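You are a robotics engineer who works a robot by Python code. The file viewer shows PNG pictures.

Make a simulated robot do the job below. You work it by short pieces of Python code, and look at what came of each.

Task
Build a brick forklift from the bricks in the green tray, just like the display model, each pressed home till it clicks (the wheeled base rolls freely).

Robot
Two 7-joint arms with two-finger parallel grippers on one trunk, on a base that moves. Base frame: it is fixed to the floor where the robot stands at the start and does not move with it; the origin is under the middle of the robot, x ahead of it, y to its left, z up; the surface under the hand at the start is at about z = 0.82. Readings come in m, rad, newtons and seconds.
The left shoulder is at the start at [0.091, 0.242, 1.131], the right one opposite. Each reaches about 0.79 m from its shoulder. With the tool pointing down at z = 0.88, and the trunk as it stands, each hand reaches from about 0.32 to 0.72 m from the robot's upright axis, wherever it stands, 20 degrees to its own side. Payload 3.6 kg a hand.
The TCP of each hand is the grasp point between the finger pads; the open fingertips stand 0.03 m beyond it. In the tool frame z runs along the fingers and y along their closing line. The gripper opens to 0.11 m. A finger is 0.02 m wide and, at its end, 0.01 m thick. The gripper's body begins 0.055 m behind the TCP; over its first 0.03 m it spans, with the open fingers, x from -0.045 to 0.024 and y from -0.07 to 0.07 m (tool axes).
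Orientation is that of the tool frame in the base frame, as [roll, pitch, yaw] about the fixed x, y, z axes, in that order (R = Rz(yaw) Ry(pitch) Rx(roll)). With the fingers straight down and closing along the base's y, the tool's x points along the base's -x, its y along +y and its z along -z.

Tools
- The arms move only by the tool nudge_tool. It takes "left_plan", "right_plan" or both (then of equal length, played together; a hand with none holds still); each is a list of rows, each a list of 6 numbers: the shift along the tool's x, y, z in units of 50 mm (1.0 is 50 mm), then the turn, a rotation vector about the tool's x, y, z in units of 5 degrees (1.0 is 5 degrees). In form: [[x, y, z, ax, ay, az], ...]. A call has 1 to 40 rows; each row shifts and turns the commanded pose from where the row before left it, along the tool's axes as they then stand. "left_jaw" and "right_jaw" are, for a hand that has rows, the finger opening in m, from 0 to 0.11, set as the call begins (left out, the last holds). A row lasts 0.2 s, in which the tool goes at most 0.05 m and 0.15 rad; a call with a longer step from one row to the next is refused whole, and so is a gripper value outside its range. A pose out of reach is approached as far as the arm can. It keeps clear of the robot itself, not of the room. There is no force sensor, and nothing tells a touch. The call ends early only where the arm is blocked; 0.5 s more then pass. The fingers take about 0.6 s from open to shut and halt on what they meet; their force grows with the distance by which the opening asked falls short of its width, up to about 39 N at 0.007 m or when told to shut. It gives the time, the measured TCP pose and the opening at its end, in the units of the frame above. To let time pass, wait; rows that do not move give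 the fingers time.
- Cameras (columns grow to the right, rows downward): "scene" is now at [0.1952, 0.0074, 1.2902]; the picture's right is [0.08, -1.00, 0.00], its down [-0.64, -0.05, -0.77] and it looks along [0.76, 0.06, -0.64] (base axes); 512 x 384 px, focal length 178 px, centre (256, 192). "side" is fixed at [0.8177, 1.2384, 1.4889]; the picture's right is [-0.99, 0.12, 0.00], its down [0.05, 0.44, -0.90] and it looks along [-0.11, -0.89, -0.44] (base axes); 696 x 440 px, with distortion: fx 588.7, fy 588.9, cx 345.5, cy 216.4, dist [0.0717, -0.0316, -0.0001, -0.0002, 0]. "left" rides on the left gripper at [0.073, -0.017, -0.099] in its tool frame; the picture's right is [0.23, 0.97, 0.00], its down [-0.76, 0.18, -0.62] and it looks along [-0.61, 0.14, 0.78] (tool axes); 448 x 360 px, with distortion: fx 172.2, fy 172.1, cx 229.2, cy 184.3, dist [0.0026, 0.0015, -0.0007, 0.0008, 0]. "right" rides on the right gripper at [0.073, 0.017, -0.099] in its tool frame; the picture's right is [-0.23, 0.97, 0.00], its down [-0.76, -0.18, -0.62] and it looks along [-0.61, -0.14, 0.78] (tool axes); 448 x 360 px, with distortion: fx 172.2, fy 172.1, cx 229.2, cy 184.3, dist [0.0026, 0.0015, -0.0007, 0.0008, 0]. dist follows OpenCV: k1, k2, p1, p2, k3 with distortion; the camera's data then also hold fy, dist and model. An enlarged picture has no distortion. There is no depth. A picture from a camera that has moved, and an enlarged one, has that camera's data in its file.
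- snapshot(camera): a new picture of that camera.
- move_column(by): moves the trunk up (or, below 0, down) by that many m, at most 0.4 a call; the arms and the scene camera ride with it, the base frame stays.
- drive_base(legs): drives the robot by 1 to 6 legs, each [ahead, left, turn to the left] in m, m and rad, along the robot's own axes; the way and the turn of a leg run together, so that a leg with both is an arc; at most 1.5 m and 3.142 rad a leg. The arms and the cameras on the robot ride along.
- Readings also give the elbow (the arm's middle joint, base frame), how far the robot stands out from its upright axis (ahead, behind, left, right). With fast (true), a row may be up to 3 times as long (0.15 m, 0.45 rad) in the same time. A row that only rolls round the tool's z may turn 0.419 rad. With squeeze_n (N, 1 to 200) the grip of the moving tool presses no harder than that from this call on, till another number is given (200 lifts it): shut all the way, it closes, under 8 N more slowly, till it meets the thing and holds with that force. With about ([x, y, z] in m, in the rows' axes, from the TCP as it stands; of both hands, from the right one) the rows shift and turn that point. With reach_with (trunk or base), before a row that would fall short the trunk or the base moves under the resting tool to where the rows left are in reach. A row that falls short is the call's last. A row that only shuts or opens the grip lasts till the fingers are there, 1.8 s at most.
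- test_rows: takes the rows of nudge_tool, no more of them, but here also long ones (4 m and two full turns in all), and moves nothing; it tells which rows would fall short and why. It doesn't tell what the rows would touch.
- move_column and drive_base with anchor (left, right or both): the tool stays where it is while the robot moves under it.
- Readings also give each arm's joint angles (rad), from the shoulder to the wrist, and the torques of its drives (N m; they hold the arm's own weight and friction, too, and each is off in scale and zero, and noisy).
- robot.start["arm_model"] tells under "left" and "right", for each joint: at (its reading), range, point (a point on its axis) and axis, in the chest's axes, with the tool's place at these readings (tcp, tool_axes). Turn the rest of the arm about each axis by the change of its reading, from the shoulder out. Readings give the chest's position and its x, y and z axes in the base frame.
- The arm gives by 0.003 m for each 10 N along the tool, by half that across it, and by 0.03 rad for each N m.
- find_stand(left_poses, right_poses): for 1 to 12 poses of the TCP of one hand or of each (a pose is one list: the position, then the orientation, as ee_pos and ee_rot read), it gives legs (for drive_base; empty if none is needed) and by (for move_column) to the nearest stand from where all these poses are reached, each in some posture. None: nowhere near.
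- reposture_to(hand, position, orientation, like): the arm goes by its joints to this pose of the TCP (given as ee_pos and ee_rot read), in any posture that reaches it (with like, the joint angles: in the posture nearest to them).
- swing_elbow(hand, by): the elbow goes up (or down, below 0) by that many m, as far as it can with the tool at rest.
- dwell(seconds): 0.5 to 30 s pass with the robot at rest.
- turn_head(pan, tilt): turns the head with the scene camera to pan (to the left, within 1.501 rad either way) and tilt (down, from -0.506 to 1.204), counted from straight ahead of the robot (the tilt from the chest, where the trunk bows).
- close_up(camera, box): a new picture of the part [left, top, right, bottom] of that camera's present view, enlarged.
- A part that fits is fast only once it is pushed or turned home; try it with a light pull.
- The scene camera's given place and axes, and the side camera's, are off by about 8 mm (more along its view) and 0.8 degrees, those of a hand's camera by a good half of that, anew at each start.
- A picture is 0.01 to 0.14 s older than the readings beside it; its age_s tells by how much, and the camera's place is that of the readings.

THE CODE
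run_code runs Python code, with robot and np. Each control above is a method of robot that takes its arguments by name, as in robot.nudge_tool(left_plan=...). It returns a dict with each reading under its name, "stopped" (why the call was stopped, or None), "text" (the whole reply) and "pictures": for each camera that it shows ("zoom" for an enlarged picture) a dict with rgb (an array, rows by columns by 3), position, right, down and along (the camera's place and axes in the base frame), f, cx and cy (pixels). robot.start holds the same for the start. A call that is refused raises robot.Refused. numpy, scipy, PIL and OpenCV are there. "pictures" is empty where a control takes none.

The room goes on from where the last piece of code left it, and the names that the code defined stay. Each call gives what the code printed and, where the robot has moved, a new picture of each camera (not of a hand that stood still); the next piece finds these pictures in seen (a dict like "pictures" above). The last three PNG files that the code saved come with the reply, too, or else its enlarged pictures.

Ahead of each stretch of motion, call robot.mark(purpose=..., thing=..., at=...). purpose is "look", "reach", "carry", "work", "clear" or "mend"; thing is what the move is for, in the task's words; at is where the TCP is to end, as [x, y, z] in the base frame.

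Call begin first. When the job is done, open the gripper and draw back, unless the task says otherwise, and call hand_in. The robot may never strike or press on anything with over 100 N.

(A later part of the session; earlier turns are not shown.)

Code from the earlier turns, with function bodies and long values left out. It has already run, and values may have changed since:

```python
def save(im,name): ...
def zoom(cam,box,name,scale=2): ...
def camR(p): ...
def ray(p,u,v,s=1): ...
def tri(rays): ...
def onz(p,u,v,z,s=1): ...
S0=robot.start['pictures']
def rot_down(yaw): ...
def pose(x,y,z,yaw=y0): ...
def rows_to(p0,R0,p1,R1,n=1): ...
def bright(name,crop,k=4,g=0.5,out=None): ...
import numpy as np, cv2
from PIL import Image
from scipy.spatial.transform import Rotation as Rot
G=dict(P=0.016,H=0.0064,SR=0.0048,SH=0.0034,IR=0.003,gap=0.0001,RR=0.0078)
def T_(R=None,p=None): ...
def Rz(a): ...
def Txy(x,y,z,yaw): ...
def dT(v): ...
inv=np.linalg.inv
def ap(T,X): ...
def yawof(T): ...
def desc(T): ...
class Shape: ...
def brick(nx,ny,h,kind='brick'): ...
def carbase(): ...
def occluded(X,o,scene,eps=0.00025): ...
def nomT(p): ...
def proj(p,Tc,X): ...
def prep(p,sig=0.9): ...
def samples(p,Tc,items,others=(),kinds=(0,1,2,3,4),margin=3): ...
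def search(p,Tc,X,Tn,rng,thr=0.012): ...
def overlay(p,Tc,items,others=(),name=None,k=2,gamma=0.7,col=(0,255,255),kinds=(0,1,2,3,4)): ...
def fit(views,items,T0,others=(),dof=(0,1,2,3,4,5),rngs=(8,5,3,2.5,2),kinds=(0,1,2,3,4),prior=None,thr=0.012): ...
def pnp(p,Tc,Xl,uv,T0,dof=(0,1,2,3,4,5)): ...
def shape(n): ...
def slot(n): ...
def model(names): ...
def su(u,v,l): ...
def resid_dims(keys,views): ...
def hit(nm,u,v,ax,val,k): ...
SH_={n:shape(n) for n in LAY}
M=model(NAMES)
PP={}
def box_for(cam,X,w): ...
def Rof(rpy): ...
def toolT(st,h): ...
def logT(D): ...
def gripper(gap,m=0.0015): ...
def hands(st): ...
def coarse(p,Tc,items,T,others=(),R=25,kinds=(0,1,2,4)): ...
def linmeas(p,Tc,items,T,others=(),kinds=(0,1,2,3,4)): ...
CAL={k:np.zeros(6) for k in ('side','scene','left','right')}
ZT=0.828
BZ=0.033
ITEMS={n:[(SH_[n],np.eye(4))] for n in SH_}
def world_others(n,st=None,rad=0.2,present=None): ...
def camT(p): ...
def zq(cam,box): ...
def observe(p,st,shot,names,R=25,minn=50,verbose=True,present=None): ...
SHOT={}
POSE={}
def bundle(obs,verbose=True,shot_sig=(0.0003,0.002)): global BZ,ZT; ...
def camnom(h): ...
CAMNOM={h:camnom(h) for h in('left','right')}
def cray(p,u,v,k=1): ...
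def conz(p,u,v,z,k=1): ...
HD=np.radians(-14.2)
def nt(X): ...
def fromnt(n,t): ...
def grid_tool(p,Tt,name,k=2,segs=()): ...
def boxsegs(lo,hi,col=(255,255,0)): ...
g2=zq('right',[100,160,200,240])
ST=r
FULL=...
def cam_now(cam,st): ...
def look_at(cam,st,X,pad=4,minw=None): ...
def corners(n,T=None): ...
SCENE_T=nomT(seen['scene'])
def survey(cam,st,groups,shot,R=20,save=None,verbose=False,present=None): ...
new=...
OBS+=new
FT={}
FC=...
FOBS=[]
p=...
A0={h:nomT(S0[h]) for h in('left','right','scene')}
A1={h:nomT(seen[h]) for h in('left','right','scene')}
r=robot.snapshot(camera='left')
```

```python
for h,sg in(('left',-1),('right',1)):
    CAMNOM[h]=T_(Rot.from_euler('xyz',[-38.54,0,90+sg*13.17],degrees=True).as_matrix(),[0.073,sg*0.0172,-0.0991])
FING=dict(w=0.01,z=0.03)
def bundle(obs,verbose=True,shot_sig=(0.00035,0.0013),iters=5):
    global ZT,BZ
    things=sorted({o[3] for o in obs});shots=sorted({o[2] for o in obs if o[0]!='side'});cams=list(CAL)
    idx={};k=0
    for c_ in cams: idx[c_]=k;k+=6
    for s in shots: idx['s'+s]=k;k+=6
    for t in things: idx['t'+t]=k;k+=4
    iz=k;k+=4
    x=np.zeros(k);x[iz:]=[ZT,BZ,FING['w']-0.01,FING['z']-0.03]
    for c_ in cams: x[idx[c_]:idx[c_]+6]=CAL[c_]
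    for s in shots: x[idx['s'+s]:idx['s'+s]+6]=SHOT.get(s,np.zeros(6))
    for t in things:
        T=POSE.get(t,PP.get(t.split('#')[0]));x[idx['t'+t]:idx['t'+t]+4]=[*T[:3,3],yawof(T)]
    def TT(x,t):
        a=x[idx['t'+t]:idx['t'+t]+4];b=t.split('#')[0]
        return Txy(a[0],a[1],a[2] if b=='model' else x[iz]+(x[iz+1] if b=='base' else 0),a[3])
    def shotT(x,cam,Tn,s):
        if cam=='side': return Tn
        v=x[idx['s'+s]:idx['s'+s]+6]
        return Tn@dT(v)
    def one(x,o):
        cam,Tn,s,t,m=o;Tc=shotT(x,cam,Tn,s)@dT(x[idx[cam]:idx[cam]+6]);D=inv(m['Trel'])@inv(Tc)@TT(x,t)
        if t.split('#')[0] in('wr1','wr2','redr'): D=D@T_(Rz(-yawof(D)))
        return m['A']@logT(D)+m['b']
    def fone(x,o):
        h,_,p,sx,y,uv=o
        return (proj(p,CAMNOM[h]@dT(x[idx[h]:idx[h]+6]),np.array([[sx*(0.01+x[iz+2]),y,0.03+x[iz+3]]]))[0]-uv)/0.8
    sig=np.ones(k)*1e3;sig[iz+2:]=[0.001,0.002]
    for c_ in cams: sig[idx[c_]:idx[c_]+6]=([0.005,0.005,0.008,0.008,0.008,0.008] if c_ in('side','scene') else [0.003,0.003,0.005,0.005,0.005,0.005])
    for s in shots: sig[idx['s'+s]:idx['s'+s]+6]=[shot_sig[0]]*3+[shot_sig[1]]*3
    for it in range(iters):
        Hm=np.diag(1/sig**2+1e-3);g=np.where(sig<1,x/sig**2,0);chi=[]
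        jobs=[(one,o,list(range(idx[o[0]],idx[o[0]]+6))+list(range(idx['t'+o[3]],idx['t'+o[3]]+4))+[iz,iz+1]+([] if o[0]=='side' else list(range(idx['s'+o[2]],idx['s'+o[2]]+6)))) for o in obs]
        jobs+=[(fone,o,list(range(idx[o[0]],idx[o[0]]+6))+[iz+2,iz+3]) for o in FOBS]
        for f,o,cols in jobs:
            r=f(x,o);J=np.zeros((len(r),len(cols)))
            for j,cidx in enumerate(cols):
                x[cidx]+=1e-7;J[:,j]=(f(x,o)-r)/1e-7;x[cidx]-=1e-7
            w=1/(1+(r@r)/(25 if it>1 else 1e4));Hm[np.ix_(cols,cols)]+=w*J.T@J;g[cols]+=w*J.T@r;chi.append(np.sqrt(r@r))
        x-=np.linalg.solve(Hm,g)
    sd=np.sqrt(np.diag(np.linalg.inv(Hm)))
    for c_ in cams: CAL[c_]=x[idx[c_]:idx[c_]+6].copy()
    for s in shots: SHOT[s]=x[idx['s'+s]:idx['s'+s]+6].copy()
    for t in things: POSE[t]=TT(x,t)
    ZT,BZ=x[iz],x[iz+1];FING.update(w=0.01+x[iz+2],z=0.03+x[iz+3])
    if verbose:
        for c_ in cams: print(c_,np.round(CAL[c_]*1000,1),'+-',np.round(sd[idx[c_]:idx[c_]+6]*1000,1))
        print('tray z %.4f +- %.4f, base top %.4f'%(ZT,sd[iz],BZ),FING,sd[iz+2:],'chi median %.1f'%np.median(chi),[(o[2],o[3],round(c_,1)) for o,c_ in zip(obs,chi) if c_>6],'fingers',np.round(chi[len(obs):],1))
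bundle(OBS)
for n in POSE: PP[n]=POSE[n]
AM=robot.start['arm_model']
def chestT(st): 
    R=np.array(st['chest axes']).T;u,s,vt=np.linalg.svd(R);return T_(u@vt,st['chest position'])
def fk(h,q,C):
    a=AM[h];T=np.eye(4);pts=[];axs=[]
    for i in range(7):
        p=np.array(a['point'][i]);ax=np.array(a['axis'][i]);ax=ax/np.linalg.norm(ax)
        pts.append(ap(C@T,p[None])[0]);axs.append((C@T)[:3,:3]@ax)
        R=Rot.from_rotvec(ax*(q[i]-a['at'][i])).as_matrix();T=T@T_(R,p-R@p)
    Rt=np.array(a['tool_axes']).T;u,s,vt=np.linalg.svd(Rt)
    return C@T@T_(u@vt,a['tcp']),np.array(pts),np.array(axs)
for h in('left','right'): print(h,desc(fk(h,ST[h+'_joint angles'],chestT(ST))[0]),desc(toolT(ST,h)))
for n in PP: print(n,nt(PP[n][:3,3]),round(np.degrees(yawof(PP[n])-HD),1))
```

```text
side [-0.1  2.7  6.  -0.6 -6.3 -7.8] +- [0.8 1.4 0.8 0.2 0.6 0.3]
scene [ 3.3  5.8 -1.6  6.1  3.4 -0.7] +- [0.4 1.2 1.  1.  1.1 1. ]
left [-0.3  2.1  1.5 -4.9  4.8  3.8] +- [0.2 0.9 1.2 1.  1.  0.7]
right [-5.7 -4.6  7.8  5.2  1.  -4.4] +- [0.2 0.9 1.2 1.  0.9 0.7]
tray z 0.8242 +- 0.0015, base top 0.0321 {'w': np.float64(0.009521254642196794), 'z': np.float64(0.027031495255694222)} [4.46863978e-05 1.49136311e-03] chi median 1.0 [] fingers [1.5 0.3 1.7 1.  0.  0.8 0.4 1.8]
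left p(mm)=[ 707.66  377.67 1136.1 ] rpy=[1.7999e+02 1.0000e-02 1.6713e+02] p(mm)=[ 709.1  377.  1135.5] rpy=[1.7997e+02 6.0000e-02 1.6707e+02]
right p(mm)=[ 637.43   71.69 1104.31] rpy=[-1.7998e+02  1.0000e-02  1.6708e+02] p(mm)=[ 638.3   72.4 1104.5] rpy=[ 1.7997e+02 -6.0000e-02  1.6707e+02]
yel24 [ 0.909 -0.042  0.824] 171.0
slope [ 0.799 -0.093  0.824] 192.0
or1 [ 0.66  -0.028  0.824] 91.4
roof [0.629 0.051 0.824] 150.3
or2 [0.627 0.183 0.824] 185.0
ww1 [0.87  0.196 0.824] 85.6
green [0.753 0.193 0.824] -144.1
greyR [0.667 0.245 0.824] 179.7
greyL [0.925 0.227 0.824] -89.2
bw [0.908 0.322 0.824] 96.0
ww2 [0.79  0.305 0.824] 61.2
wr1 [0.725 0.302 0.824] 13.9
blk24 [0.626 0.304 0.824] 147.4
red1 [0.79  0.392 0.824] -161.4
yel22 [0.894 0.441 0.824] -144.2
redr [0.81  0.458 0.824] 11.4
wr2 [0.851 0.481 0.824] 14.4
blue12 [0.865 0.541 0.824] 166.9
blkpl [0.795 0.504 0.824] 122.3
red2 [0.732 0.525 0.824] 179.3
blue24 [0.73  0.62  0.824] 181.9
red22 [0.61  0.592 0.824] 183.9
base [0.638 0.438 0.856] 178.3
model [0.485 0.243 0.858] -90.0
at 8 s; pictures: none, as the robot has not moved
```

```python
def toolhit(p,h,u,v,x,k=2):
    Tc=CAMNOM[h]@dT(CAL[h]);d=Tc[:3,:3]@np.array([(u/k-p['cx'])/p['f'],(v/k-p['cy'])/p['f'],1]);o=Tc[:3,3];return np.round((o+d*(x-o[0])/d[0])*1000,1)
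for u,v in [(402,237),(345,250),(300,300),(215,455),(185,500),(92,540),(0,680)]: print(toolhit(FT['right',-1],'right',u,v,0.0095))
for u,v in [(330,320),(215,510),(75,714)]: print(toolhit(g2,'right',u,v,0.0095))
def Tdown(n,t,z,psi,lean=0,roll=0):
    """psi: deg from the table normal; lean: deg about the closing axis, hand tipped toward its camera side"""
    R=Rz(HD+np.radians(psi))@np.diag([-1.,1,-1])@Rot.from_euler('y',-np.radians(lean)).as_matrix()@Rot.from_euler('x',np.radians(roll)).as_matrix()
    return T_(R,np.r_[fromnt(n,t),z])
print('lean check',nt(Tdown(0,0,0,0,20)[:3,2]))
def ik(h,T,q0,C,it=60):
    q=np.array(q0,float);rg=np.array(AM[h]['range'])
    for i in range(it):
        Tt,P_,A_=fk(h,q,C);e=np.r_[T[:3,3]-Tt[:3,3],Rot.from_matrix(T[:3,:3]@Tt[:3,:3].T).as_rotvec()*0.3]
        if np.linalg.norm(e)<2e-4: break
        J=np.vstack([np.cross(A_,Tt[:3,3]-P_).T,A_.T*0.3]);W=np.ones(7)
        for _ in range(2):
            dq=W*(J.T@np.linalg.solve((J*W)@J.T+1e-4*np.eye(6),e));W=np.where(((q+dq<rg[:,0])|(q+dq>rg[:,1])),1e-3,W)
        q=np.clip(q+dq*min(1,0.25/np.abs(dq).max()),rg[:,0],rg[:,1])
    return q,np.linalg.norm(e),P_
def interp(T0,T1,s): return T_(T0[:3,:3]@Rot.from_rotvec(Rot.from_matrix(T0[:3,:3].T@T1[:3,:3]).as_rotvec()*s).as_matrix(),T0[:3,3]+(T1[:3,3]-T0[:3,3])*s)
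def reach(h,T,st=None):
    st=st or ST;C=chestT(st);q=st[h+'_joint angles'];T0=toolT(st,h)
    for s in np.linspace(0.1,1,10): q,e,P_=ik(h,interp(T0,T,s),q,C,25)
    return 'err %.3f q=%s elbow z %.2f'%(e,np.round(q,2),P_[3][2])
zt=ZT+0.03
for nm,h,a in [('blk24','left',(.626,.304,zt,-32.6)),('blk24','right',(.626,.304,zt,-32.6)),('rear','left',(.686,.437,.89,-2)),('rear','right',(.686,.437,.89,-2)),('load','left',(.542,.44,.9,-2)),('load','right',(.542,.44,.9,-2)),
 ('green pl','left',(.606,.44,.89,-92)),('green pl','right',(.606,.44,.89,-92)),('green pl','left',(.606,.44,.89,88)),('top','left',(.6,.44,.97,-2)),('top','right',(.6,.44,.97,-2)),
 ('or1','right',(.66,-.028,zt,-88.6)),('slope','right',(.799,-.093,zt,12)),('yel24','right',(.909,-.042,zt,-9,20)),('ww1','right',(.87,.196,zt+.02,-94.4)),('ww1 thin','right',(.87,.196,zt+.02,-4.4,20)),
 ('drag','right',(.925,.227,zt,0,25)),('greyL','right',(.83,.2,zt,-89)),('bw','left',(.90,.322,zt+.02,6,20)),('yel22','left',(.894,.441,zt,35.8,20)),('blue12','left',(.865,.541,zt+.01,-13)),('blkpl','left',(.795,.504,zt,-57.7)),('ww2','left',(.79,.305,zt+.02,61)),('wr2','left',(.851,.481,zt,0))]:
    print(nm,h,reach(h,Tdown(*a)))
```

```text
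[  9.5 -58.7  27.3]
[  9.5 -62.9  27.1]
[  9.5 -64.2  21.6]
[  9.5 -63.7   5.3]
[  9.5 -64.    1.2]
[  9.5 -69.   -1.1]
[  9.5 -69.2 -12.3]
[  9.5 -69.   -1.7]
[  9.5 -68.6 -20.8]
[  9.5 -69.5 -36.5]
lean check [ 0.342 -0.    -0.94 ]
blk24 left err 0.000 q=[ 1.74  0.29 -1.81  1.82  1.95 -1.59  1.42] elbow z 1.11
blk24 right err 0.000 q=[ 1.79  0.12 -1.86  1.68 -2.03  1.52 -1.43] elbow z 1.13
rear left err 0.000 q=[ 1.87  0.63 -1.86  1.8   2.07 -1.59  1.57] elbow z 1.15
rear right err 0.000 q=[ 1.81 -0.39 -1.87  0.84 -1.81  1.63 -2.37] elbow z 1.13
load left err 0.000 q=[ 1.97  0.78 -1.95  2.38  1.95 -1.55  1.99] elbow z 1.17
load right err 0.000 q=[ 1.89 -0.32 -1.8   1.47 -1.89  1.57 -1.79] elbow z 1.16
green pl left err 0.000 q=[ 1.64  0.77 -1.6   2.14  2.01 -1.85  0.33] elbow z 1.10
green pl right err 0.000 q=[ 1.79 -0.3  -1.77  1.25 -1.98  1.66 -0.47] elbow z 1.13
green pl left err 0.003 q=[ 2.44  0.37 -2.57  2.13  2.11 -0.82  3.  ] elbow z 1.29
top left err 0.000 q=[ 2.12  0.75 -1.86  2.17  2.26 -1.66  1.81] elbow z 1.21
top right err 0.000 q=[ 2.02 -0.3  -1.74  1.28 -1.78  1.69 -2.07] elbow z 1.20
or1 right err 0.000 q=[ 1.83  1.07 -1.93  1.95 -2.1   1.51 -1.13] elbow z 1.13
slope right err 0.066 q=[ 2.02  0.82 -2.26  1.41 -1.77  1.24 -3.  ] elbow z 1.20
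yel24 right err 0.000 q=[ 1.71  0.53 -1.87  0.87 -1.91  1.17 -2.88] elbow z 1.11
ww1 right err 0.007 q=[ 1.67 -0.22 -1.93  0.08 -1.77  1.73 -1.71] elbow z 1.10
ww1 thin right err 0.000 q=[ 1.79  0.17 -1.9   1.03 -2.06  1.3  -2.46] elbow z 1.13
drag right err 0.000 q=[ 1.64 -0.13 -1.83  0.39 -1.97  1.16 -2.81] elbow z 1.08
greyL right err 0.000 q=[ 1.71  0.09 -1.83  0.81 -1.9   1.6  -1.34] elbow z 1.11
bw left err 0.000 q=[ 1.67 -0.14 -1.74  0.47  1.8  -1.36  1.15] elbow z 1.10
yel22 left err 0.000 q=[ 1.71  0.11 -1.89  0.71  1.84 -1.42  1.7 ] elbow z 1.10
blue12 left err 0.000 q=[ 1.66  0.29 -1.66  0.56  2.14 -1.71  0.54] elbow z 1.10
blkpl left err 0.000 q=[ 1.6   0.55 -1.57  1.23  2.   -1.74  0.19] elbow z 1.08
ww2 left err 0.000 q=[ 1.86  0.01 -2.03  0.98  2.35 -1.48  2.36] elbow z 1.15
wr2 left err 0.000 q=[ 1.68  0.27 -1.74  0.74  2.15 -1.65  0.94] elbow z 1.10
at 8 s; pictures: none, as the robot has not moved
```

```python
lib3 = r'''
FZ=0.027
def vec_of(T,near=0):
    R=Rz(-HD)@T[:3,:3]@np.diag([-1.,1,-1]);a=Rot.from_matrix(R).as_euler('ZYX',degrees=True)
    psi=a[0]+360*np.round((near-a[0])/360)
    return np.r_[Rz(-HD)[:2,:2]@T[:2,3],T[2,3],psi,-a[1],-a[2]]
def path(ws,blend=0.04,vmax=0.042,wmax=0.135,v0=0.012,v1=0.006,acc=0.012):
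    ws=[np.array(w,float) for w in ws];pts=[ws[0]]
    for i in range(1,len(ws)-1):
        a,b,c_=ws[i-1],ws[i],ws[i+1];la=np.linalg.norm((b-a)[:3])+1e-9;lc=np.linalg.norm((c_-b)[:3])+1e-9
        A=b+(a-b)*min(0.5,blend/la);C=b+(c_-b)*min(0.5,blend/lc)
        pts+=[(1-s)**2*A+2*s*(1-s)*b+s*s*C for s in np.linspace(0,1,12)]
    pts.append(ws[-1]);D=[pts[0]]
    for a,b in zip(pts[:-1],pts[1:]): D+=[a+(b-a)*s for s in np.linspace(0,1,21)[1:]]
    D=np.array(D);d=np.diff(D,axis=0)
    ds=np.maximum(np.linalg.norm(d[:,:3],axis=1),np.radians(np.linalg.norm(d[:,3:],axis=1))*vmax/wmax);S=np.r_[0,np.cumsum(ds)]
    if S[-1]<1e-7: return [ws[-1]]
    v=np.minimum(vmax,np.minimum(np.sqrt(v0**2+2*acc*S),np.sqrt(v1**2+2*acc*(S[-1]-S))));tt=np.r_[0,np.cumsum(ds/((v[1:]+v[:-1])/2))]
    n=int(np.ceil(tt[-1]-1e-9));ts=np.linspace(0,tt[-1],n+1)[1:]
    return list(np.stack([np.interp(ts,tt,D[:,k]) for k in range(6)],1))
def to_rows(v0,vs):
    T=Tdown(*v0);rows=[]
    for v in vs:
        T1=Tdown(*v);l=logT(inv(T)@T1);rows.append([float(x) for x in np.r_[l[:3]/0.05,np.degrees(l[3:])/5]]);T=T1
    return rows
def surf(lo,hi,st):
    g=[np.linspace(a,b,max(2,int(np.ceil((b-a)/st))+1)) for a,b in zip(lo,hi)];X=np.stack(np.meshgrid(*g,indexing='ij'),-1).reshape(-1,3)
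    return X[(np.isclose(X,lo)|np.isclose(X,hi)).any(1)]
def grip_pts(h,gap):
    P_=[];L=[]
    def add(X,l): P_.append(X);L.extend([l]*len(X))
    for sg in(1,-1):
        for z0,z1,t,w,st in((0,FZ,0.009,0.0095,0.003),(-0.05,0,0.014,0.0105,0.005),(-0.075,-0.05,0.016,0.014,0.008)):
            y=sorted([sg*gap/2,sg*(gap/2+t)]);add(surf([-w,y[0],z0],[w,y[1],z1],st),'finger')
    add(surf([-0.025,-0.06,-0.11],[0.025,0.06,-0.056],0.01),'body');add(surf([-0.045,-0.02,-0.105],[-0.02,0.02,-0.06],0.01),'body')
    a=np.linspace(0,2*np.pi,20)
    for z,r in((-0.11,0.036),(-0.135,0.042),(-0.17,0.045),(-0.21,0.055)): add(np.stack([r*np.cos(a),r*np.sin(a),a*0+z],1),'wrist')
    add(ap(CAMNOM[h],surf([-0.016,-0.016,-0.028],[0.016,0.016,0.003],0.008)),'camera')
    return np.concatenate(P_),np.array(L)
def sdist(X,sh,T):
    x=ap(inv(T),X);d=np.full(len(X),9.)
    for lo,hi in sh.box:
        q=np.maximum(lo-x,x-hi);d=np.minimum(d,np.linalg.norm(np.maximum(q,0),axis=1)+np.minimum(q.max(1),0))
    k=d<0.03 if sh.box else np.ones(len(X),bool)
    if k.any():
        for c_,ax,r,hh in sh.cyl:
            i,j=[(1,2),(2,0),(0,1)][ax];y=x[k]-c_;q=np.stack([np.hypot(y[:,i],y[:,j])-r,np.maximum(-y[:,ax],y[:,ax]-hh)],1)
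            d[k]=np.minimum(d[k],np.linalg.norm(np.maximum(q,0),axis=1)+np.minimum(q.max(1),0))
    return d
def clearance(h,vs,gap,skip=(),held=None,lim=0.012):
    X0,L=grip_pts(h,gap);out={}
    if held is not None:
        E=ap(held[1],SH_[held[0]].E[::2]);X0=np.vstack([X0,E]);L=np.r_[L,['held']*len(E)]
    V=[vs[0]]
    for a,b in zip(vs[:-1],vs[1:]): V+=[(a+b)/2,b]
    def put(k,d,i):
        j=d.argmin()
        if d[j]<lim and (k not in out or d[j]<out[k][0]/1000): out[k]=(round(float(d[j])*1000,1),str(L[j]),i/2)
    for i,v in enumerate(V):
        X=ap(Tdown(*v),X0);N=X[:,:2]@Rz(-HD)[:2,:2].T
        put('wall',0.96-N[:,0],i);put('tray',np.where(L=='held',9,X[:,2]-ZT),i)
        put('rim',np.maximum(np.minimum(0.948-N[:,0],np.abs(N[:,0]-0.56)-0.006),X[:,2]-ZT-0.009),i)
        for n in PP:
            if n in skip or (held and n==held[0]): continue
            if np.linalg.norm(X-PP[n][:3,3],axis=1).min()>(0.16 if n in('model','base') else 0.09): continue
            put(n,np.min([sdist(X,s,PP[n]@t) for s,t in ITEMS[n]],0),i)
    return out
def plan(L=None,R=None,**kw):
    P_={h:path([CMD[h]]+list(w),**kw) for h,w in(('left',L),('right',R)) if w is not None};return P_
def pad(P_,delay={}):
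    P_={h:[CMD[h]]*delay.get(h,0)+list(v) for h,v in P_.items()};n=max(len(v) for v in P_.values())
    return {h:v+[v[-1]]*(n-len(v)) for h,v in P_.items()}
def test(P_,gaps={},skip=()):
    P_=pad(P_);r=robot.test_rows(**{h+'_plan':to_rows(CMD[h],v) for h,v in P_.items()})
    print('rows',len(next(iter(P_.values()))),r['text'])
    for h,v in P_.items(): print(' clear',h,clearance(h,v,gaps.get(h,ST[h+'_finger_gap']),skip,HELD.get(h)))
    return 'every row' in r['text']
def run(P_,jaw={},quiet=False,**kw):
    global ST,SCENE_T
    P_=pad(P_);a={h+'_plan':to_rows(CMD[h],v) for h,v in P_.items()};a.update({h+'_jaw':float(j) for h,j in jaw.items()})
    r=robot.nudge_tool(**a,**kw);ST=r
    if 'scene' in r['pictures']: SCENE_T=nomT(r['pictures']['scene'])
    for h,v in P_.items():
        CMD[h]=np.array(v[-1]);m=vec_of(toolT(r,h),CMD[h][3])
        if r['stopped']: CMD[h]=m
        LOG.append((h,CMD[h].copy(),m,r[h+'_finger_gap'],r[h+'_joint angles'],r[h+'_joint torques']))
        if not quiet: print(h,'t=%.1f'%r['time_s'],'at',np.round(m[:3]*1000,1),np.round(m[3:],2),'meas-cmd',np.round((m-CMD[h])[:3]*1000,2),np.round((m-CMD[h])[3:],2),'gap',r[h+'_finger_gap'],'q',r[h+'_joint angles'],'tq',r[h+'_joint torques'])
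    if r['stopped']: print('STOPPED',r['stopped'],r['text'])
    return r
def mark(purpose,thing,v): robot.mark(purpose=purpose,thing=thing,at=[float(x) for x in Tdown(*v)[:3,3]])
def up(v,dz): return np.array(v,float)+[0,0,dz,0,0,0]
def graspT(tip,az=0,lean=0,off=(0,0)):
    """tool pose in the part's frame: camera side at azimuth az (deg, 0 = part's +x), lowest fingertip corner at height tip"""
    R=Rz(np.radians(az+180))@np.diag([-1.,1,-1])@Rot.from_euler('y',-np.radians(lean)).as_matrix()
    c_=np.array([off[0],off[1],tip+0.0095*abs(np.sin(np.radians(lean)))]);return T_(R,c_-R@np.array([0,0,FZ]))
'''
open('lib3.py','w').write(lib3); exec(lib3)
LOG=[];HELD={};PLACED=[]
CMD={h:(vec_of(toolT(ST,h))+vec_of(nomT(FT[h,1])@inv(CAMNOM[h])))/2 for h in('left','right')}
print(CMD, np.abs(Tdown(*vec_of(Tdown(.5,.2,.9,-100,15,4),-90))-Tdown(.5,.2,.9,-100,15,4)).max())
gL=vec_of(PP['blk24']@graspT(0.005));gR=vec_of(PP['slope']@graspT(0.003,lean=12));print(gL,gR)
P=plan(L=[up(gL,0.09),up(gL,0.028)],R=[up(gR,0.12),up(gR,0.035)])
test(P,{'left':0.08,'right':0.08})
print(clearance('left',[gL],0.08),clearance('right',[gR],0.08))
```

```text
{'left': array([5.94267718e-01, 5.39470121e-01, 1.13536008e+00, 1.28301643e+00,
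       1.58237195e-03, 1.23232747e-03]), 'right': array([ 0.6012378 ,  0.22681729,  1.1047543 ,  1.23175295, -0.06726831,
       -0.00546236])} 2.220446049250313e-16
[  0.62635615   0.30394003   0.85617592 -32.58785801  -0.
  -0.        ] [ 0.79364996 -0.09431578  0.85556106 11.95815063 12.         -0.        ]
rows 14 right hand would fall short: row 9, 10, 11 (row 9: joint 7 at its end (1 is at the shoulder); short by 0.012 m and 0.0 rad; another posture of the arm reaches the last pose; with reach_with the robot looks for a place from which the rows are in reach)
 clear left {}
 clear right {}
{'tray': (5.0, 'finger', 0.0), 'greyR': (4.9, 'finger', 0.0), 'blk24': (8.3, 'finger', 0.0)} {'tray': (3.0, 'finger', 0.0), 'slope': (8.3, 'finger', 0.0)}
at 8 s; pictures: scene, side
```

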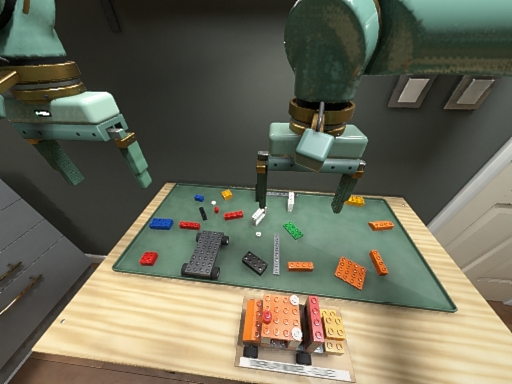

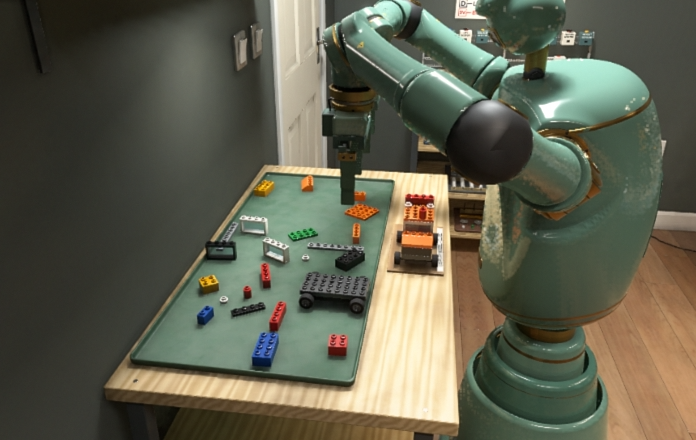

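```python
gR=vec_of(PP['or1']@graspT(0.005));print(gR)
P=plan(L=[up(gL,0.09),up(gL,0.028)],R=[up(gR,0.10),up(gR,0.028)])
P=pad(P,{'left':1})
if test(P,{'left':0.085,'right':0.085}):
    mark('reach','black 2x4 brick and orange 1x4 brick',gL)
    run(P,{'left':0.078,'right':0.078})
```

```text
[ 6.60379996e-01 -2.76852522e-02  8.56175917e-01 -8.86349870e+01
 -0.00000000e+00 -0.00000000e+00]
rows 16 every row is in reach
 clear left {}
 clear right {}
left t=11.8 at [624.4 303.5 885.4] [-3.247e+01 -1.100e-01  3.000e-02] meas-cmd [-1.94 -0.39  1.22] [ 0.12 -0.11  0.03] gap 0.0779 q [1.805, 0.297, -1.794, 1.84, 2.035, -1.623, 1.438] tq [14.68, -0.36, 6.36, -0.18, -0.09, -0.03, 0.09]
right t=11.8 at [659.9 -28.1 883.6] [-88.51  -0.     0.15] meas-cmd [-0.43 -0.38 -0.58] [ 0.13 -0.    0.15] gap 0.078 q [1.89, 1.086, -1.911, 1.969, -2.079, 1.59, -1.171] tq [12.14, 0.24, 5.71, 0.1, 0.02, 0.05, -0.08]
at 12 s; pictures: scene, right, left, side
```

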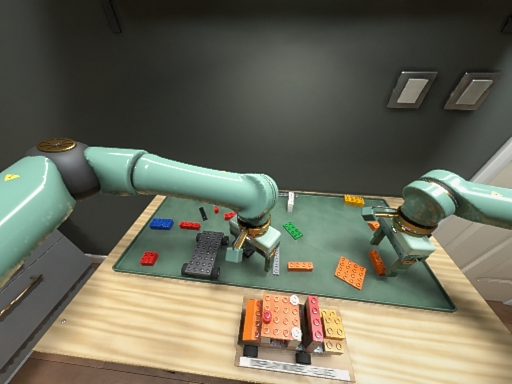

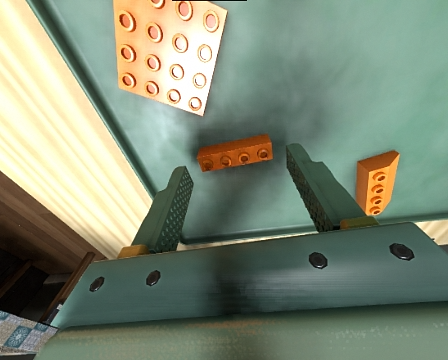

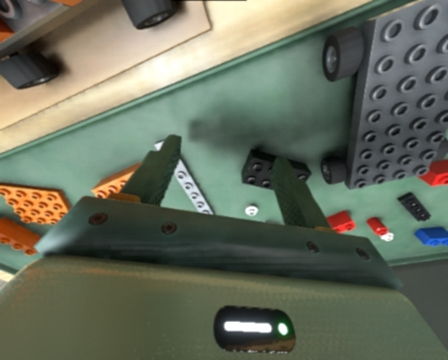

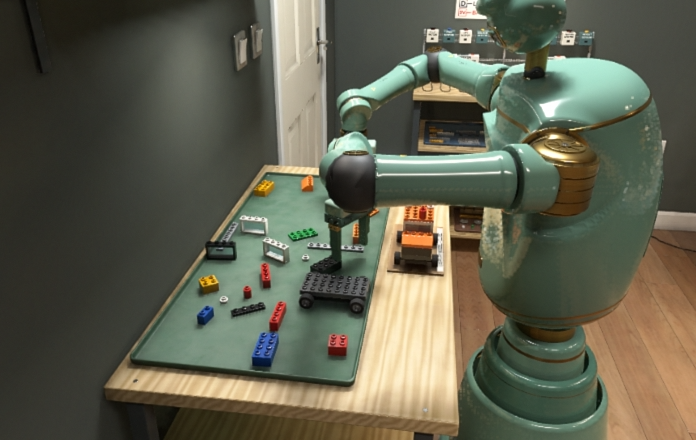

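```python
print(ST['text'])
print(np.round(np.array(P['left']),4))
a=zq('side',[285,205,401,278]);Image.fromarray(a['rgb']).resize((1392,882),Image.LANCZOS).save('a.png')
b=zq('left',[140,110,340,270]);Image.fromarray((((b['rgb']/255.)**0.7)*255).astype(np.uint8)).resize((896,716),Image.LANCZOS).save('b.png')
c_=zq('scene',[205,215,305,290]);Image.fromarray(c_['rgb']).resize((1024,768),Image.LANCZOS).save('c.png')
```

```text
time_s: 11.8
left_ee_pos: [0.6798, 0.1411, 0.8854]
left_ee_rot: [-3.141, -0.002, 2.327]
left_finger_gap: 0.0779
left_joint angles: [1.805, 0.297, -1.794, 1.84, 2.035, -1.623, 1.438]
left_joint torques: [14.68, -0.36, 6.36, -0.18, -0.09, -0.03, 0.09]
left_elbow: [0.7084, 0.4234, 1.1375]
right_ee_pos: [0.6329, -0.1891, 0.8836]
right_ee_rot: [-3.139, 0.0, 1.349]
right_finger_gap: 0.078
right_joint angles: [1.89, 1.086, -1.911, 1.969, -2.079, 1.59, -1.171]
right_joint torques: [12.14, 0.24, 5.71, 0.1, 0.02, 0.05, -0.08]
right_elbow: [0.393, -0.3377, 1.1441]
left joints allow a turn about the tool's z of: [4.887, -2.269]
right joints allow a turn about the tool's z of: [4.712, -1.92]
trunk travel left (down, up): [-0.248, 0.515]
robot x, y, heading: [0.2524, 0.214, -0.222]
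stands out: [0.518, 0.328, 0.364, 0.577]
chest position: [0.3217, 0.1987, 1.1361]
chest axes: [[0.9554, -0.2203, -0.1969], [0.2247, 0.9744, 0.0001], [0.1918, -0.0444, 0.9804]]
head pan, tilt: [0.079, 0.7]
[[ 5.94300e-01  5.39500e-01  1.13540e+00  1.28300e+00  1.60000e-03
   1.20000e-03]
 [ 5.96200e-01  5.25600e-01  1.12420e+00 -7.14500e-01  1.50000e-03
   1.20000e-03]
 [ 5.99200e-01  5.03200e-01  1.10620e+00 -3.93210e+00  1.30000e-03
   1.00000e-03]
 [ 6.03300e-01  4.72900e-01  1.08190e+00 -8.29590e+00  1.10000e-03
   9.00000e-04]
 [ 6.07700e-01  4.41000e-01  1.05620e+00 -1.28848e+01  9.00000e-04
   7.00000e-04]
 [ 6.12000e-01  4.09000e-01  1.03060e+00 -1.74738e+01  7.00000e-04
   5.00000e-04]
 [ 6.16400e-01  3.77100e-01  1.00500e+00 -2.20627e+01  5.00000e-04
   4.00000e-04]
 [ 6.20700e-01  3.45200e-01  9.79300e-01 -2.66516e+01  3.00000e-04
   2.00000e-04]
 [ 6.24700e-01  3.15800e-01  9.51100e-01 -3.08833e+01  1.00000e-04
   1.00000e-04]
 [ 6.26300e-01  3.04100e-01  9.19000e-01 -3.25628e+01  0.00000e+00
   0.00000e+00]
 [ 6.26400e-01  3.03900e-01  8.95800e-01 -3.25879e+01  0.00000e+00
   0.00000e+00]
 [ 6.26400e-01  3.03900e-01  8.84200e-01 -3.25879e+01  0.00000e+00
   0.00000e+00]
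 [ 6.26400e-01  3.03900e-01  8.84200e-01 -3.25879e+01  0.00000e+00
   0.00000e+00]
 [ 6.26400e-01  3.03900e-01  8.84200e-01 -3.25879e+01  0.00000e+00
   0.00000e+00]
 [ 6.26400e-01  3.03900e-01  8.84200e-01 -3.25879e+01  0.00000e+00
   0.00000e+00]
 [ 6.26400e-01  3.03900e-01  8.84200e-01 -3.25879e+01  0.00000e+00
   0.00000e+00]]
at 12 s; pictures: a.png, b.png, c.png
```

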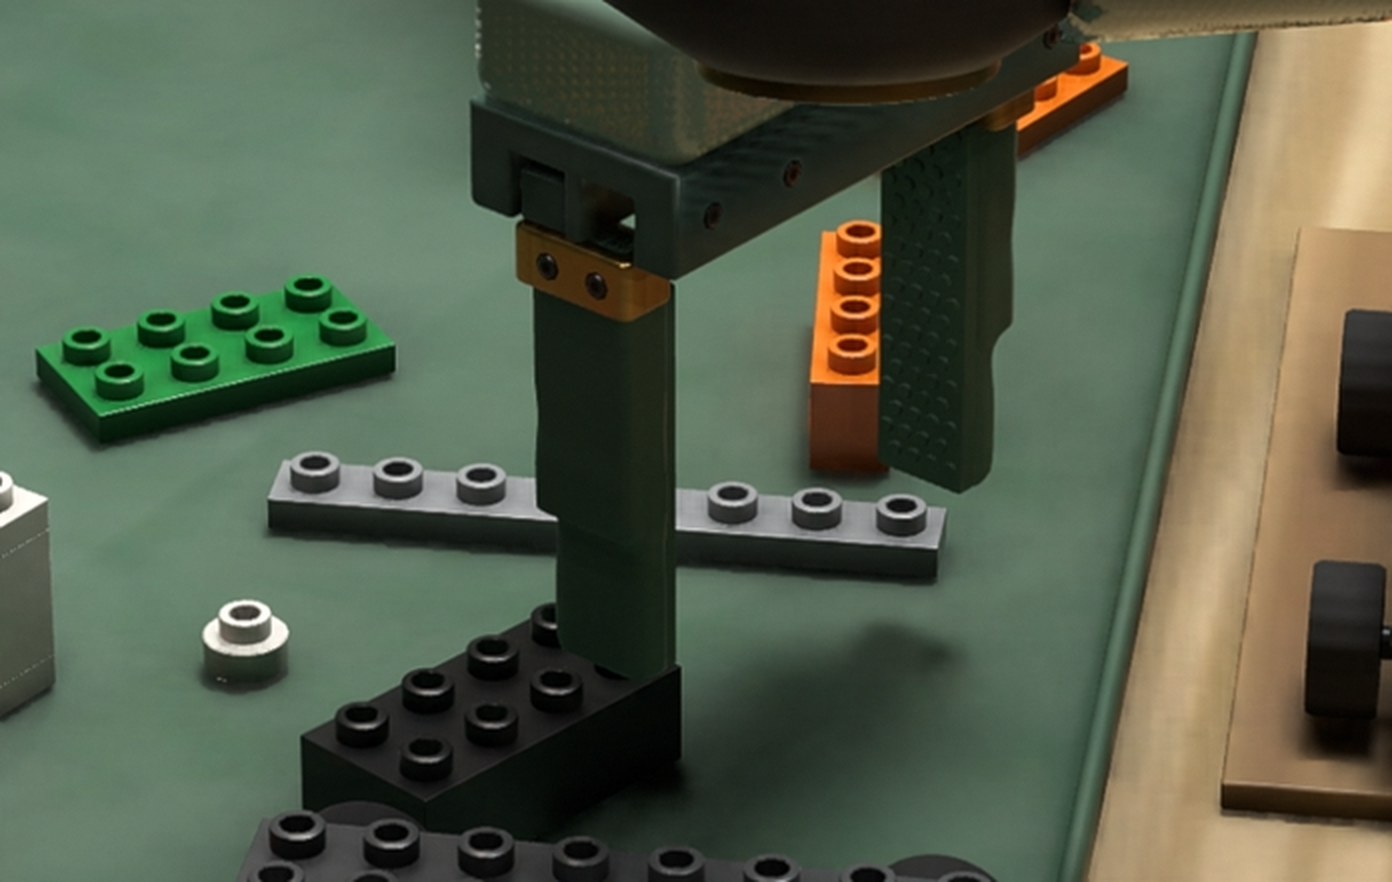

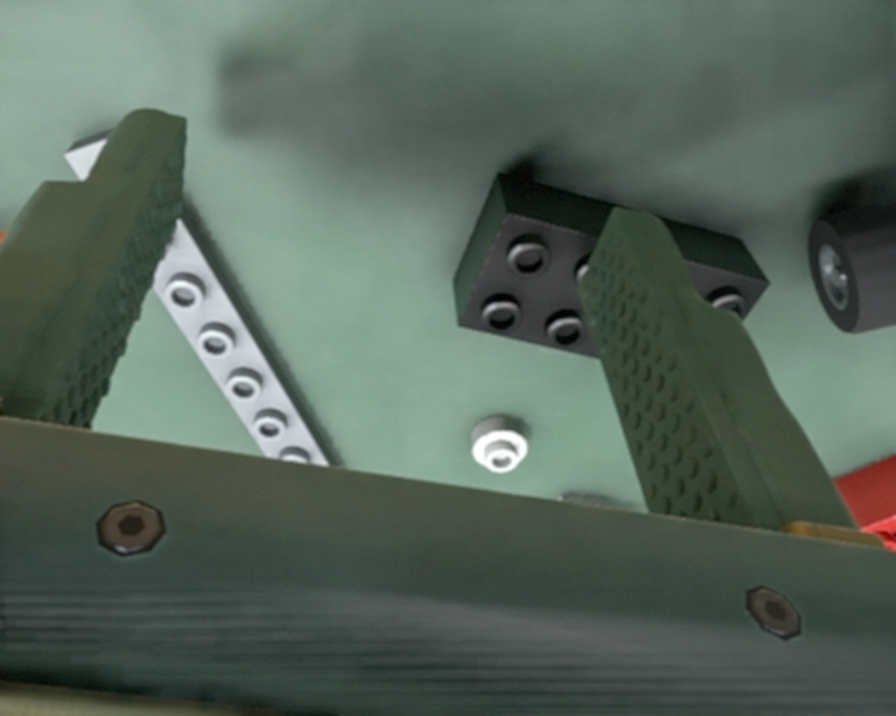

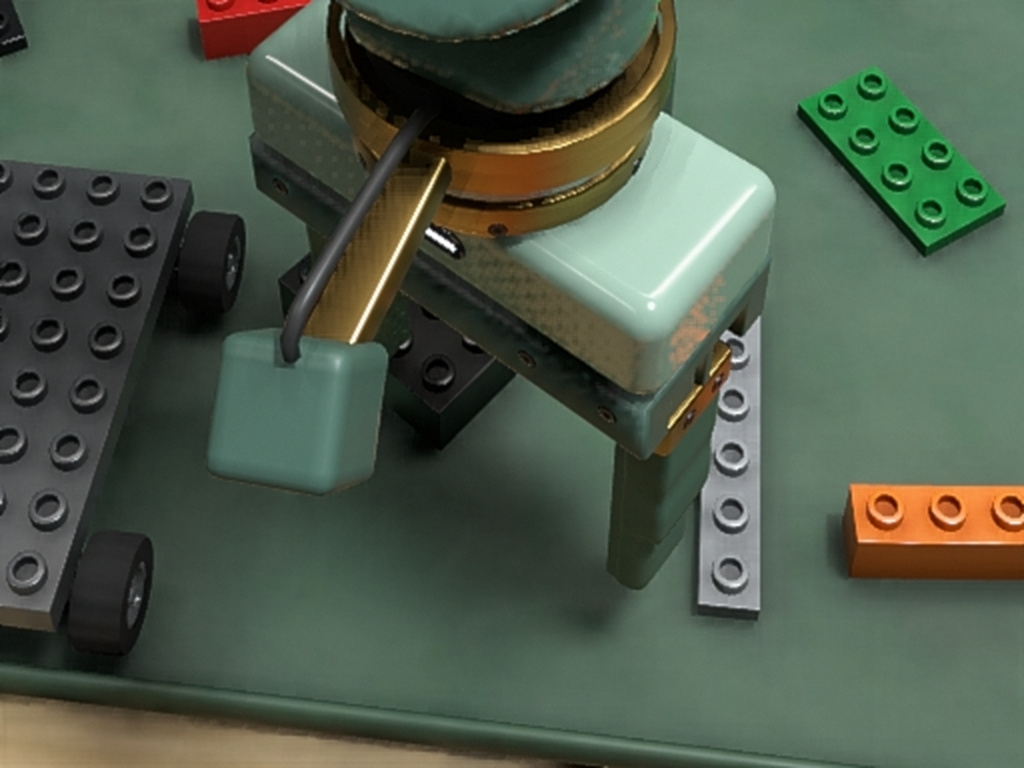

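```python
h_=3*G['H']+G['SH']
W=np.array([conz(a,u,v,ZT+h_,2) for u,v in [(362,716),(426,752),(491,652),(556,683)]]);Xl=np.array([[x*G['P'],y*G['P'],h_] for x,y in [(-.5,-1.5),(.5,-1.5),(-.5,.5),(.5,.5)]])
def rigid2(Xl,W):
    a=Xl[:,:2]-Xl[:,:2].mean(0);b=W[:,:2]-W[:,:2].mean(0);yaw=np.arctan2((a[:,0]*b[:,1]-a[:,1]*b[:,0]).sum(),(a*b).sum())
    t=W.mean(0)-Rz(yaw)@Xl.mean(0);return Txy(*t,yaw)
old=PP['blk24'];PP['blk24']=rigid2(Xl,W)
PP['blk24'],info=fit([(a,camT(a)),(b,camT(b))],ITEMS['blk24'],PP['blk24'],world_others('blk24',ST),dof=(0,1,5),rngs=(5,3,2))
print(nt(old[:3,3]),nt(PP['blk24'][:3,3]),np.degrees(yawof(PP['blk24'])-HD),info)
new=survey('left',ST,[['blk24'],['greyR'],['base'],['wr1']],'l2',R=10,save='a.png',verbose=True)
new+=survey('right',ST,[['or1'],['roof'],['slope']],'r2',R=10,save='b.png',verbose=True)
chk=survey('side',ST,[['base'],['blk24','wr1','greyR'],['green','ww1','ww2'],['red1','yel22','redr','wr2','blkpl','blue12','red2'],['bw','greyL']],'side',R=6,verbose=True)
```

```text
[0.626 0.304 0.824] [0.673 0.34  0.824] 143.90017684041146 {'n': 362, 'rms': 0.67, 'inl': 0.6}
left blk24 (-10, -3) 0.3 {'n': 179, 'rms': 0.64, 'inl': 0.74} [-1.8 -2.2 -1. ]
left greyR (-8, -3) 0.49 {'n': 211, 'rms': 0.59, 'inl': 0.58} [-2.2 -1.7 -0.4]
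left base (-6, -2) 0.48 {'n': 868, 'rms': 0.46, 'inl': 0.8} [-2.1 -1.7 -0.8]
left wr1 (-10, -5) 0.57 {'n': 67, 'rms': 0.75, 'inl': 0.67} [-5.3 -0.5  2.3]
right or1 (-6, 9) 0.64 {'n': 249, 'rms': 0.62, 'inl': 0.8} [-1.3 -0.4  1.6]
right roof (-5, 4) 0.64 {'n': 565, 'rms': 0.62, 'inl': 0.82} [-1.6 -0.3  1. ]
right slope (-3, 8) 0.62 {'n': 152, 'rms': 0.57, 'inl': 0.74} [-1.2 -0.5  1.4]
side base (0, 0) 0.58 {'n': 1192, 'rms': 0.46, 'inl': 0.84} [0.  0.4 0.3]
side blk24 (0, -1) 0.53 {'n': 269, 'rms': 0.52, 'inl': 0.81} [-0.1 -0.9 -0.4]
side wr1 (0, 0) 0.64 {'n': 65, 'rms': 0.59, 'inl': 0.74} [-0.   0.2  0.1]
side greyR (0, 0) 0.61 {'n': 295, 'rms': 0.44, 'inl': 0.83} [-0.   0.4  0.4]
side green (0, 0) 0.6 {'n': 321, 'rms': 0.59, 'inl': 0.74} [-0.1 -0.1 -0. ]
side ww1 (0, 0) 0.63 {'n': 280, 'rms': 0.36, 'inl': 0.97} [-0.2 -0.7  0. ]
side ww2 (0, 0) 0.63 {'n': 270, 'rms': 0.38, 'inl': 0.92} [-0.1 -2.5 -1.2]
side red1 (0, 0) 0.63 {'n': 263, 'rms': 0.65, 'inl': 0.82} [-0.2  2.   1.3]
side yel22 (0, 0) 0.61 {'n': 231, 'rms': 0.42, 'inl': 0.92} [ 0.1 -0.5 -0.2]
side redr (0, 0) 0.6 {'n': 70, 'rms': 0.63, 'inl': 0.88} [ 0.1 -1.2 -0.9]
side wr2 (0, 0) 0.63 {'n': 69, 'rms': 0.56, 'inl': 0.78} [-0.  -0.3 -0.2]
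side blkpl (0, 0) 0.6 {'n': 217, 'rms': 0.53, 'inl': 0.83} [ 0.  -0.1 -0.2]
side blue12 (0, 0) 0.66 {'n': 145, 'rms': 0.49, 'inl': 0.93} [ 0.1 -0.4 -0.3]
side red2 (0, 0) 0.66 {'n': 259, 'rms': 0.34, 'inl': 0.95} [-0.   0.1  0. ]
side bw (0, 0) 0.6 {'n': 272, 'rms': 0.52, 'inl': 0.89} [ 0.1 -0.8 -0.5]
side greyL (0, 0) 0.58 {'n': 302, 'rms': 0.52, 'inl': 0.82} [0.  0.1 0.1]
at 12 s; pictures: a.png, b.png
```

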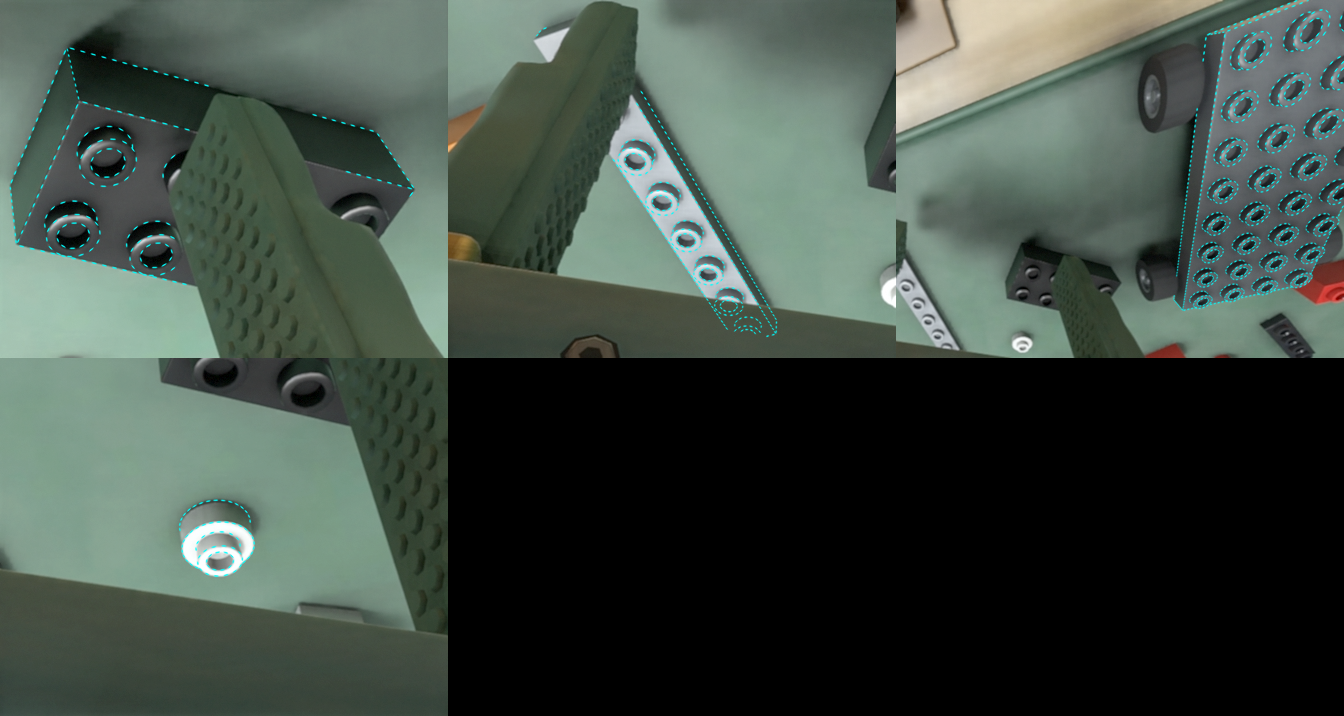

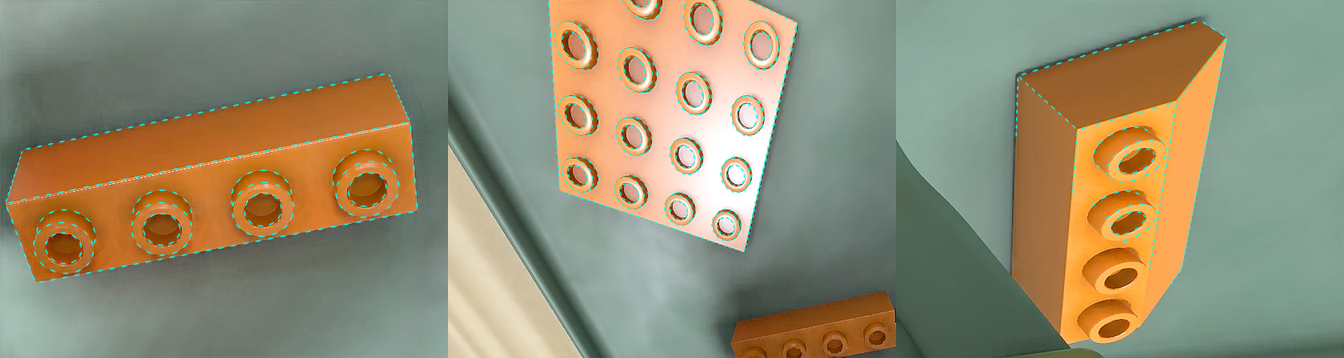

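```python
lib4 = r'''
def hcam(h): return Tdown(*CMD[h])@CAMNOM[h]@dT(CAL[h])
def hlook(h,X,pad=3):
    W,H,f,cx,cy=FULL[h];uv=proj(dict(f=f,cx=cx,cy=cy),hcam(h),np.array(X,float).reshape(-1,3))
    lo=np.maximum(uv.min(0)-pad,0);hi=np.minimum(uv.max(0)+pad,[W,H]);c=(lo+hi)/2;w=min(W,max(hi[0]-lo[0],(hi[1]-lo[1])*W/H,W/6));hh=w*H/W
    l=np.clip(c[0]-w/2,0,W-w);t=np.clip(c[1]-hh/2,0,H-hh)
    return zq(h,[round(l),round(t),round(l+w),round(t+hh)])
def myhands(): return [(gripper(ST[h+'_finger_gap'],0.0008),Tdown(*CMD[h])) for h in CMD]
def helds(skip=None): return [(SH_[n],Tdown(*CMD[h])@T) for h,(n,T) in HELD.items() if n!=skip]
def show(ims,name):
    n=min(len(ims),2);ims=[cv2.resize(i,(896,716)) if i.shape[0]!=716 else i for i in ims]
    while len(ims)%n: ims.append(np.zeros_like(ims[0]))
    Image.fromarray(np.vstack([np.hstack(ims[i:i+n]) for i in range(0,len(ims),n)])).save(name)
def locate(h,n,R=22,name='loc.png',T0=None):
    """pose of a loose part in the frame of the commanded pose of hand h"""
    T0=PP[n] if T0 is None else T0
    p=hlook(h,corners(n,T0),5);Tc=hcam(h);oth=world_others(n)+myhands()
    T,sh,sc=coarse(p,Tc,ITEMS[n],T0,oth,R)
    rd=SH_[n].kind=='round'
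    T,info=fit([(p,Tc)],ITEMS[n],T,oth,rngs=(7,4,3,2.5),prior=[0.0006 if rd else 0.002]*3+[0.001,0.001,0.0001 if rd else 0.02])
    print(h,n,'shift',sh,round(sc,2),info,'d(n,t,z)',np.round(np.r_[Rz(-HD)@(T[:3,3]-T0[:3,3])]*1000,2),'rot',np.round(np.degrees(logT(inv(T0)@T)[3:]),2))
    if name: show([overlay(p,Tc,[(SH_[n],T)],oth,k=2)],name)
    return T
def level(T): return Txy(*T[:3,3],yawof(T))
SLOW=dict(vmax=0.014,wmax=0.06,v0=0.008,v1=0.003,acc=0.004)
MED=dict(vmax=0.034,wmax=0.13,v0=0.010,v1=0.004,acc=0.007)
def hold(h,n): return {h:[CMD[h].copy()]*n}
'''
open('lib4.py','w').write(lib4); exec(lib4)
for h in('left','right'):
    p=zq(h,[150,100,300,220]);print(h,'cam-derived',np.round((vec_of(nomT(p)@inv(CAMNOM[h]),CMD[h][3])-CMD[h])*[1e3,1e3,1e3,1,1,1],2),'fk',np.round((vec_of(fk(h,ST[h+'_joint angles'],chestT(ST))[0],CMD[h][3])-CMD[h])*[1e3,1e3,1e3,1,1,1],2))
Tb=locate('left','blk24',name='a.png');To=locate('right','or1',name='b.png');locate('left','base',name='c.png')
gL=vec_of(level(Tb)@graspT(0.005));gR=vec_of(level(To)@graspT(0.005),-90)
P=plan(L=[up(gL,0.032),gL],R=[gR],**SLOW,blend=0.012)
test(P)
```

```text
left cam-derived [-2.09 -0.81 -0.11 -0.01 -0.17  0.05] fk [-1.25  1.04  1.17  0.11 -0.15 -0.  ]
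right cam-derived [-0.18 -0.47  0.95  0.26 -0.11  0.2 ] fk [-1.15 -0.41  0.6   0.2  -0.14  0.01]
left blk24 shift (-9, 5) 0.57 {'n': 180, 'rms': 0.59, 'inl': 0.77} d(n,t,z) [ 1.09 -1.78 -0.83] rot [0.01 0.02 0.16]
right or1 shift (-5, 4) 0.61 {'n': 250, 'rms': 0.6, 'inl': 0.84} d(n,t,z) [-0.83 -0.39  0.65] rot [-0.    0.71 -0.3 ]
left base shift (-5, 1) 0.46 {'n': 877, 'rms': 0.49, 'inl': 0.8} d(n,t,z) [ 0.57 -1.42 -0.71] rot [-0.01 -0.01  0.05]
rows 8 every row is in reach
 clear left {'blk24': (6.4, 'finger', 5.0), 'base': (6.5, 'finger', 5.0), 'tray': (4.2, 'finger', 7.0)}
 clear right {'or1': (6.4, 'finger', 3.0), 'tray': (5.6, 'finger', 3.0)}
at 12 s; pictures: scene, side, a.png, b.png, c.png
```

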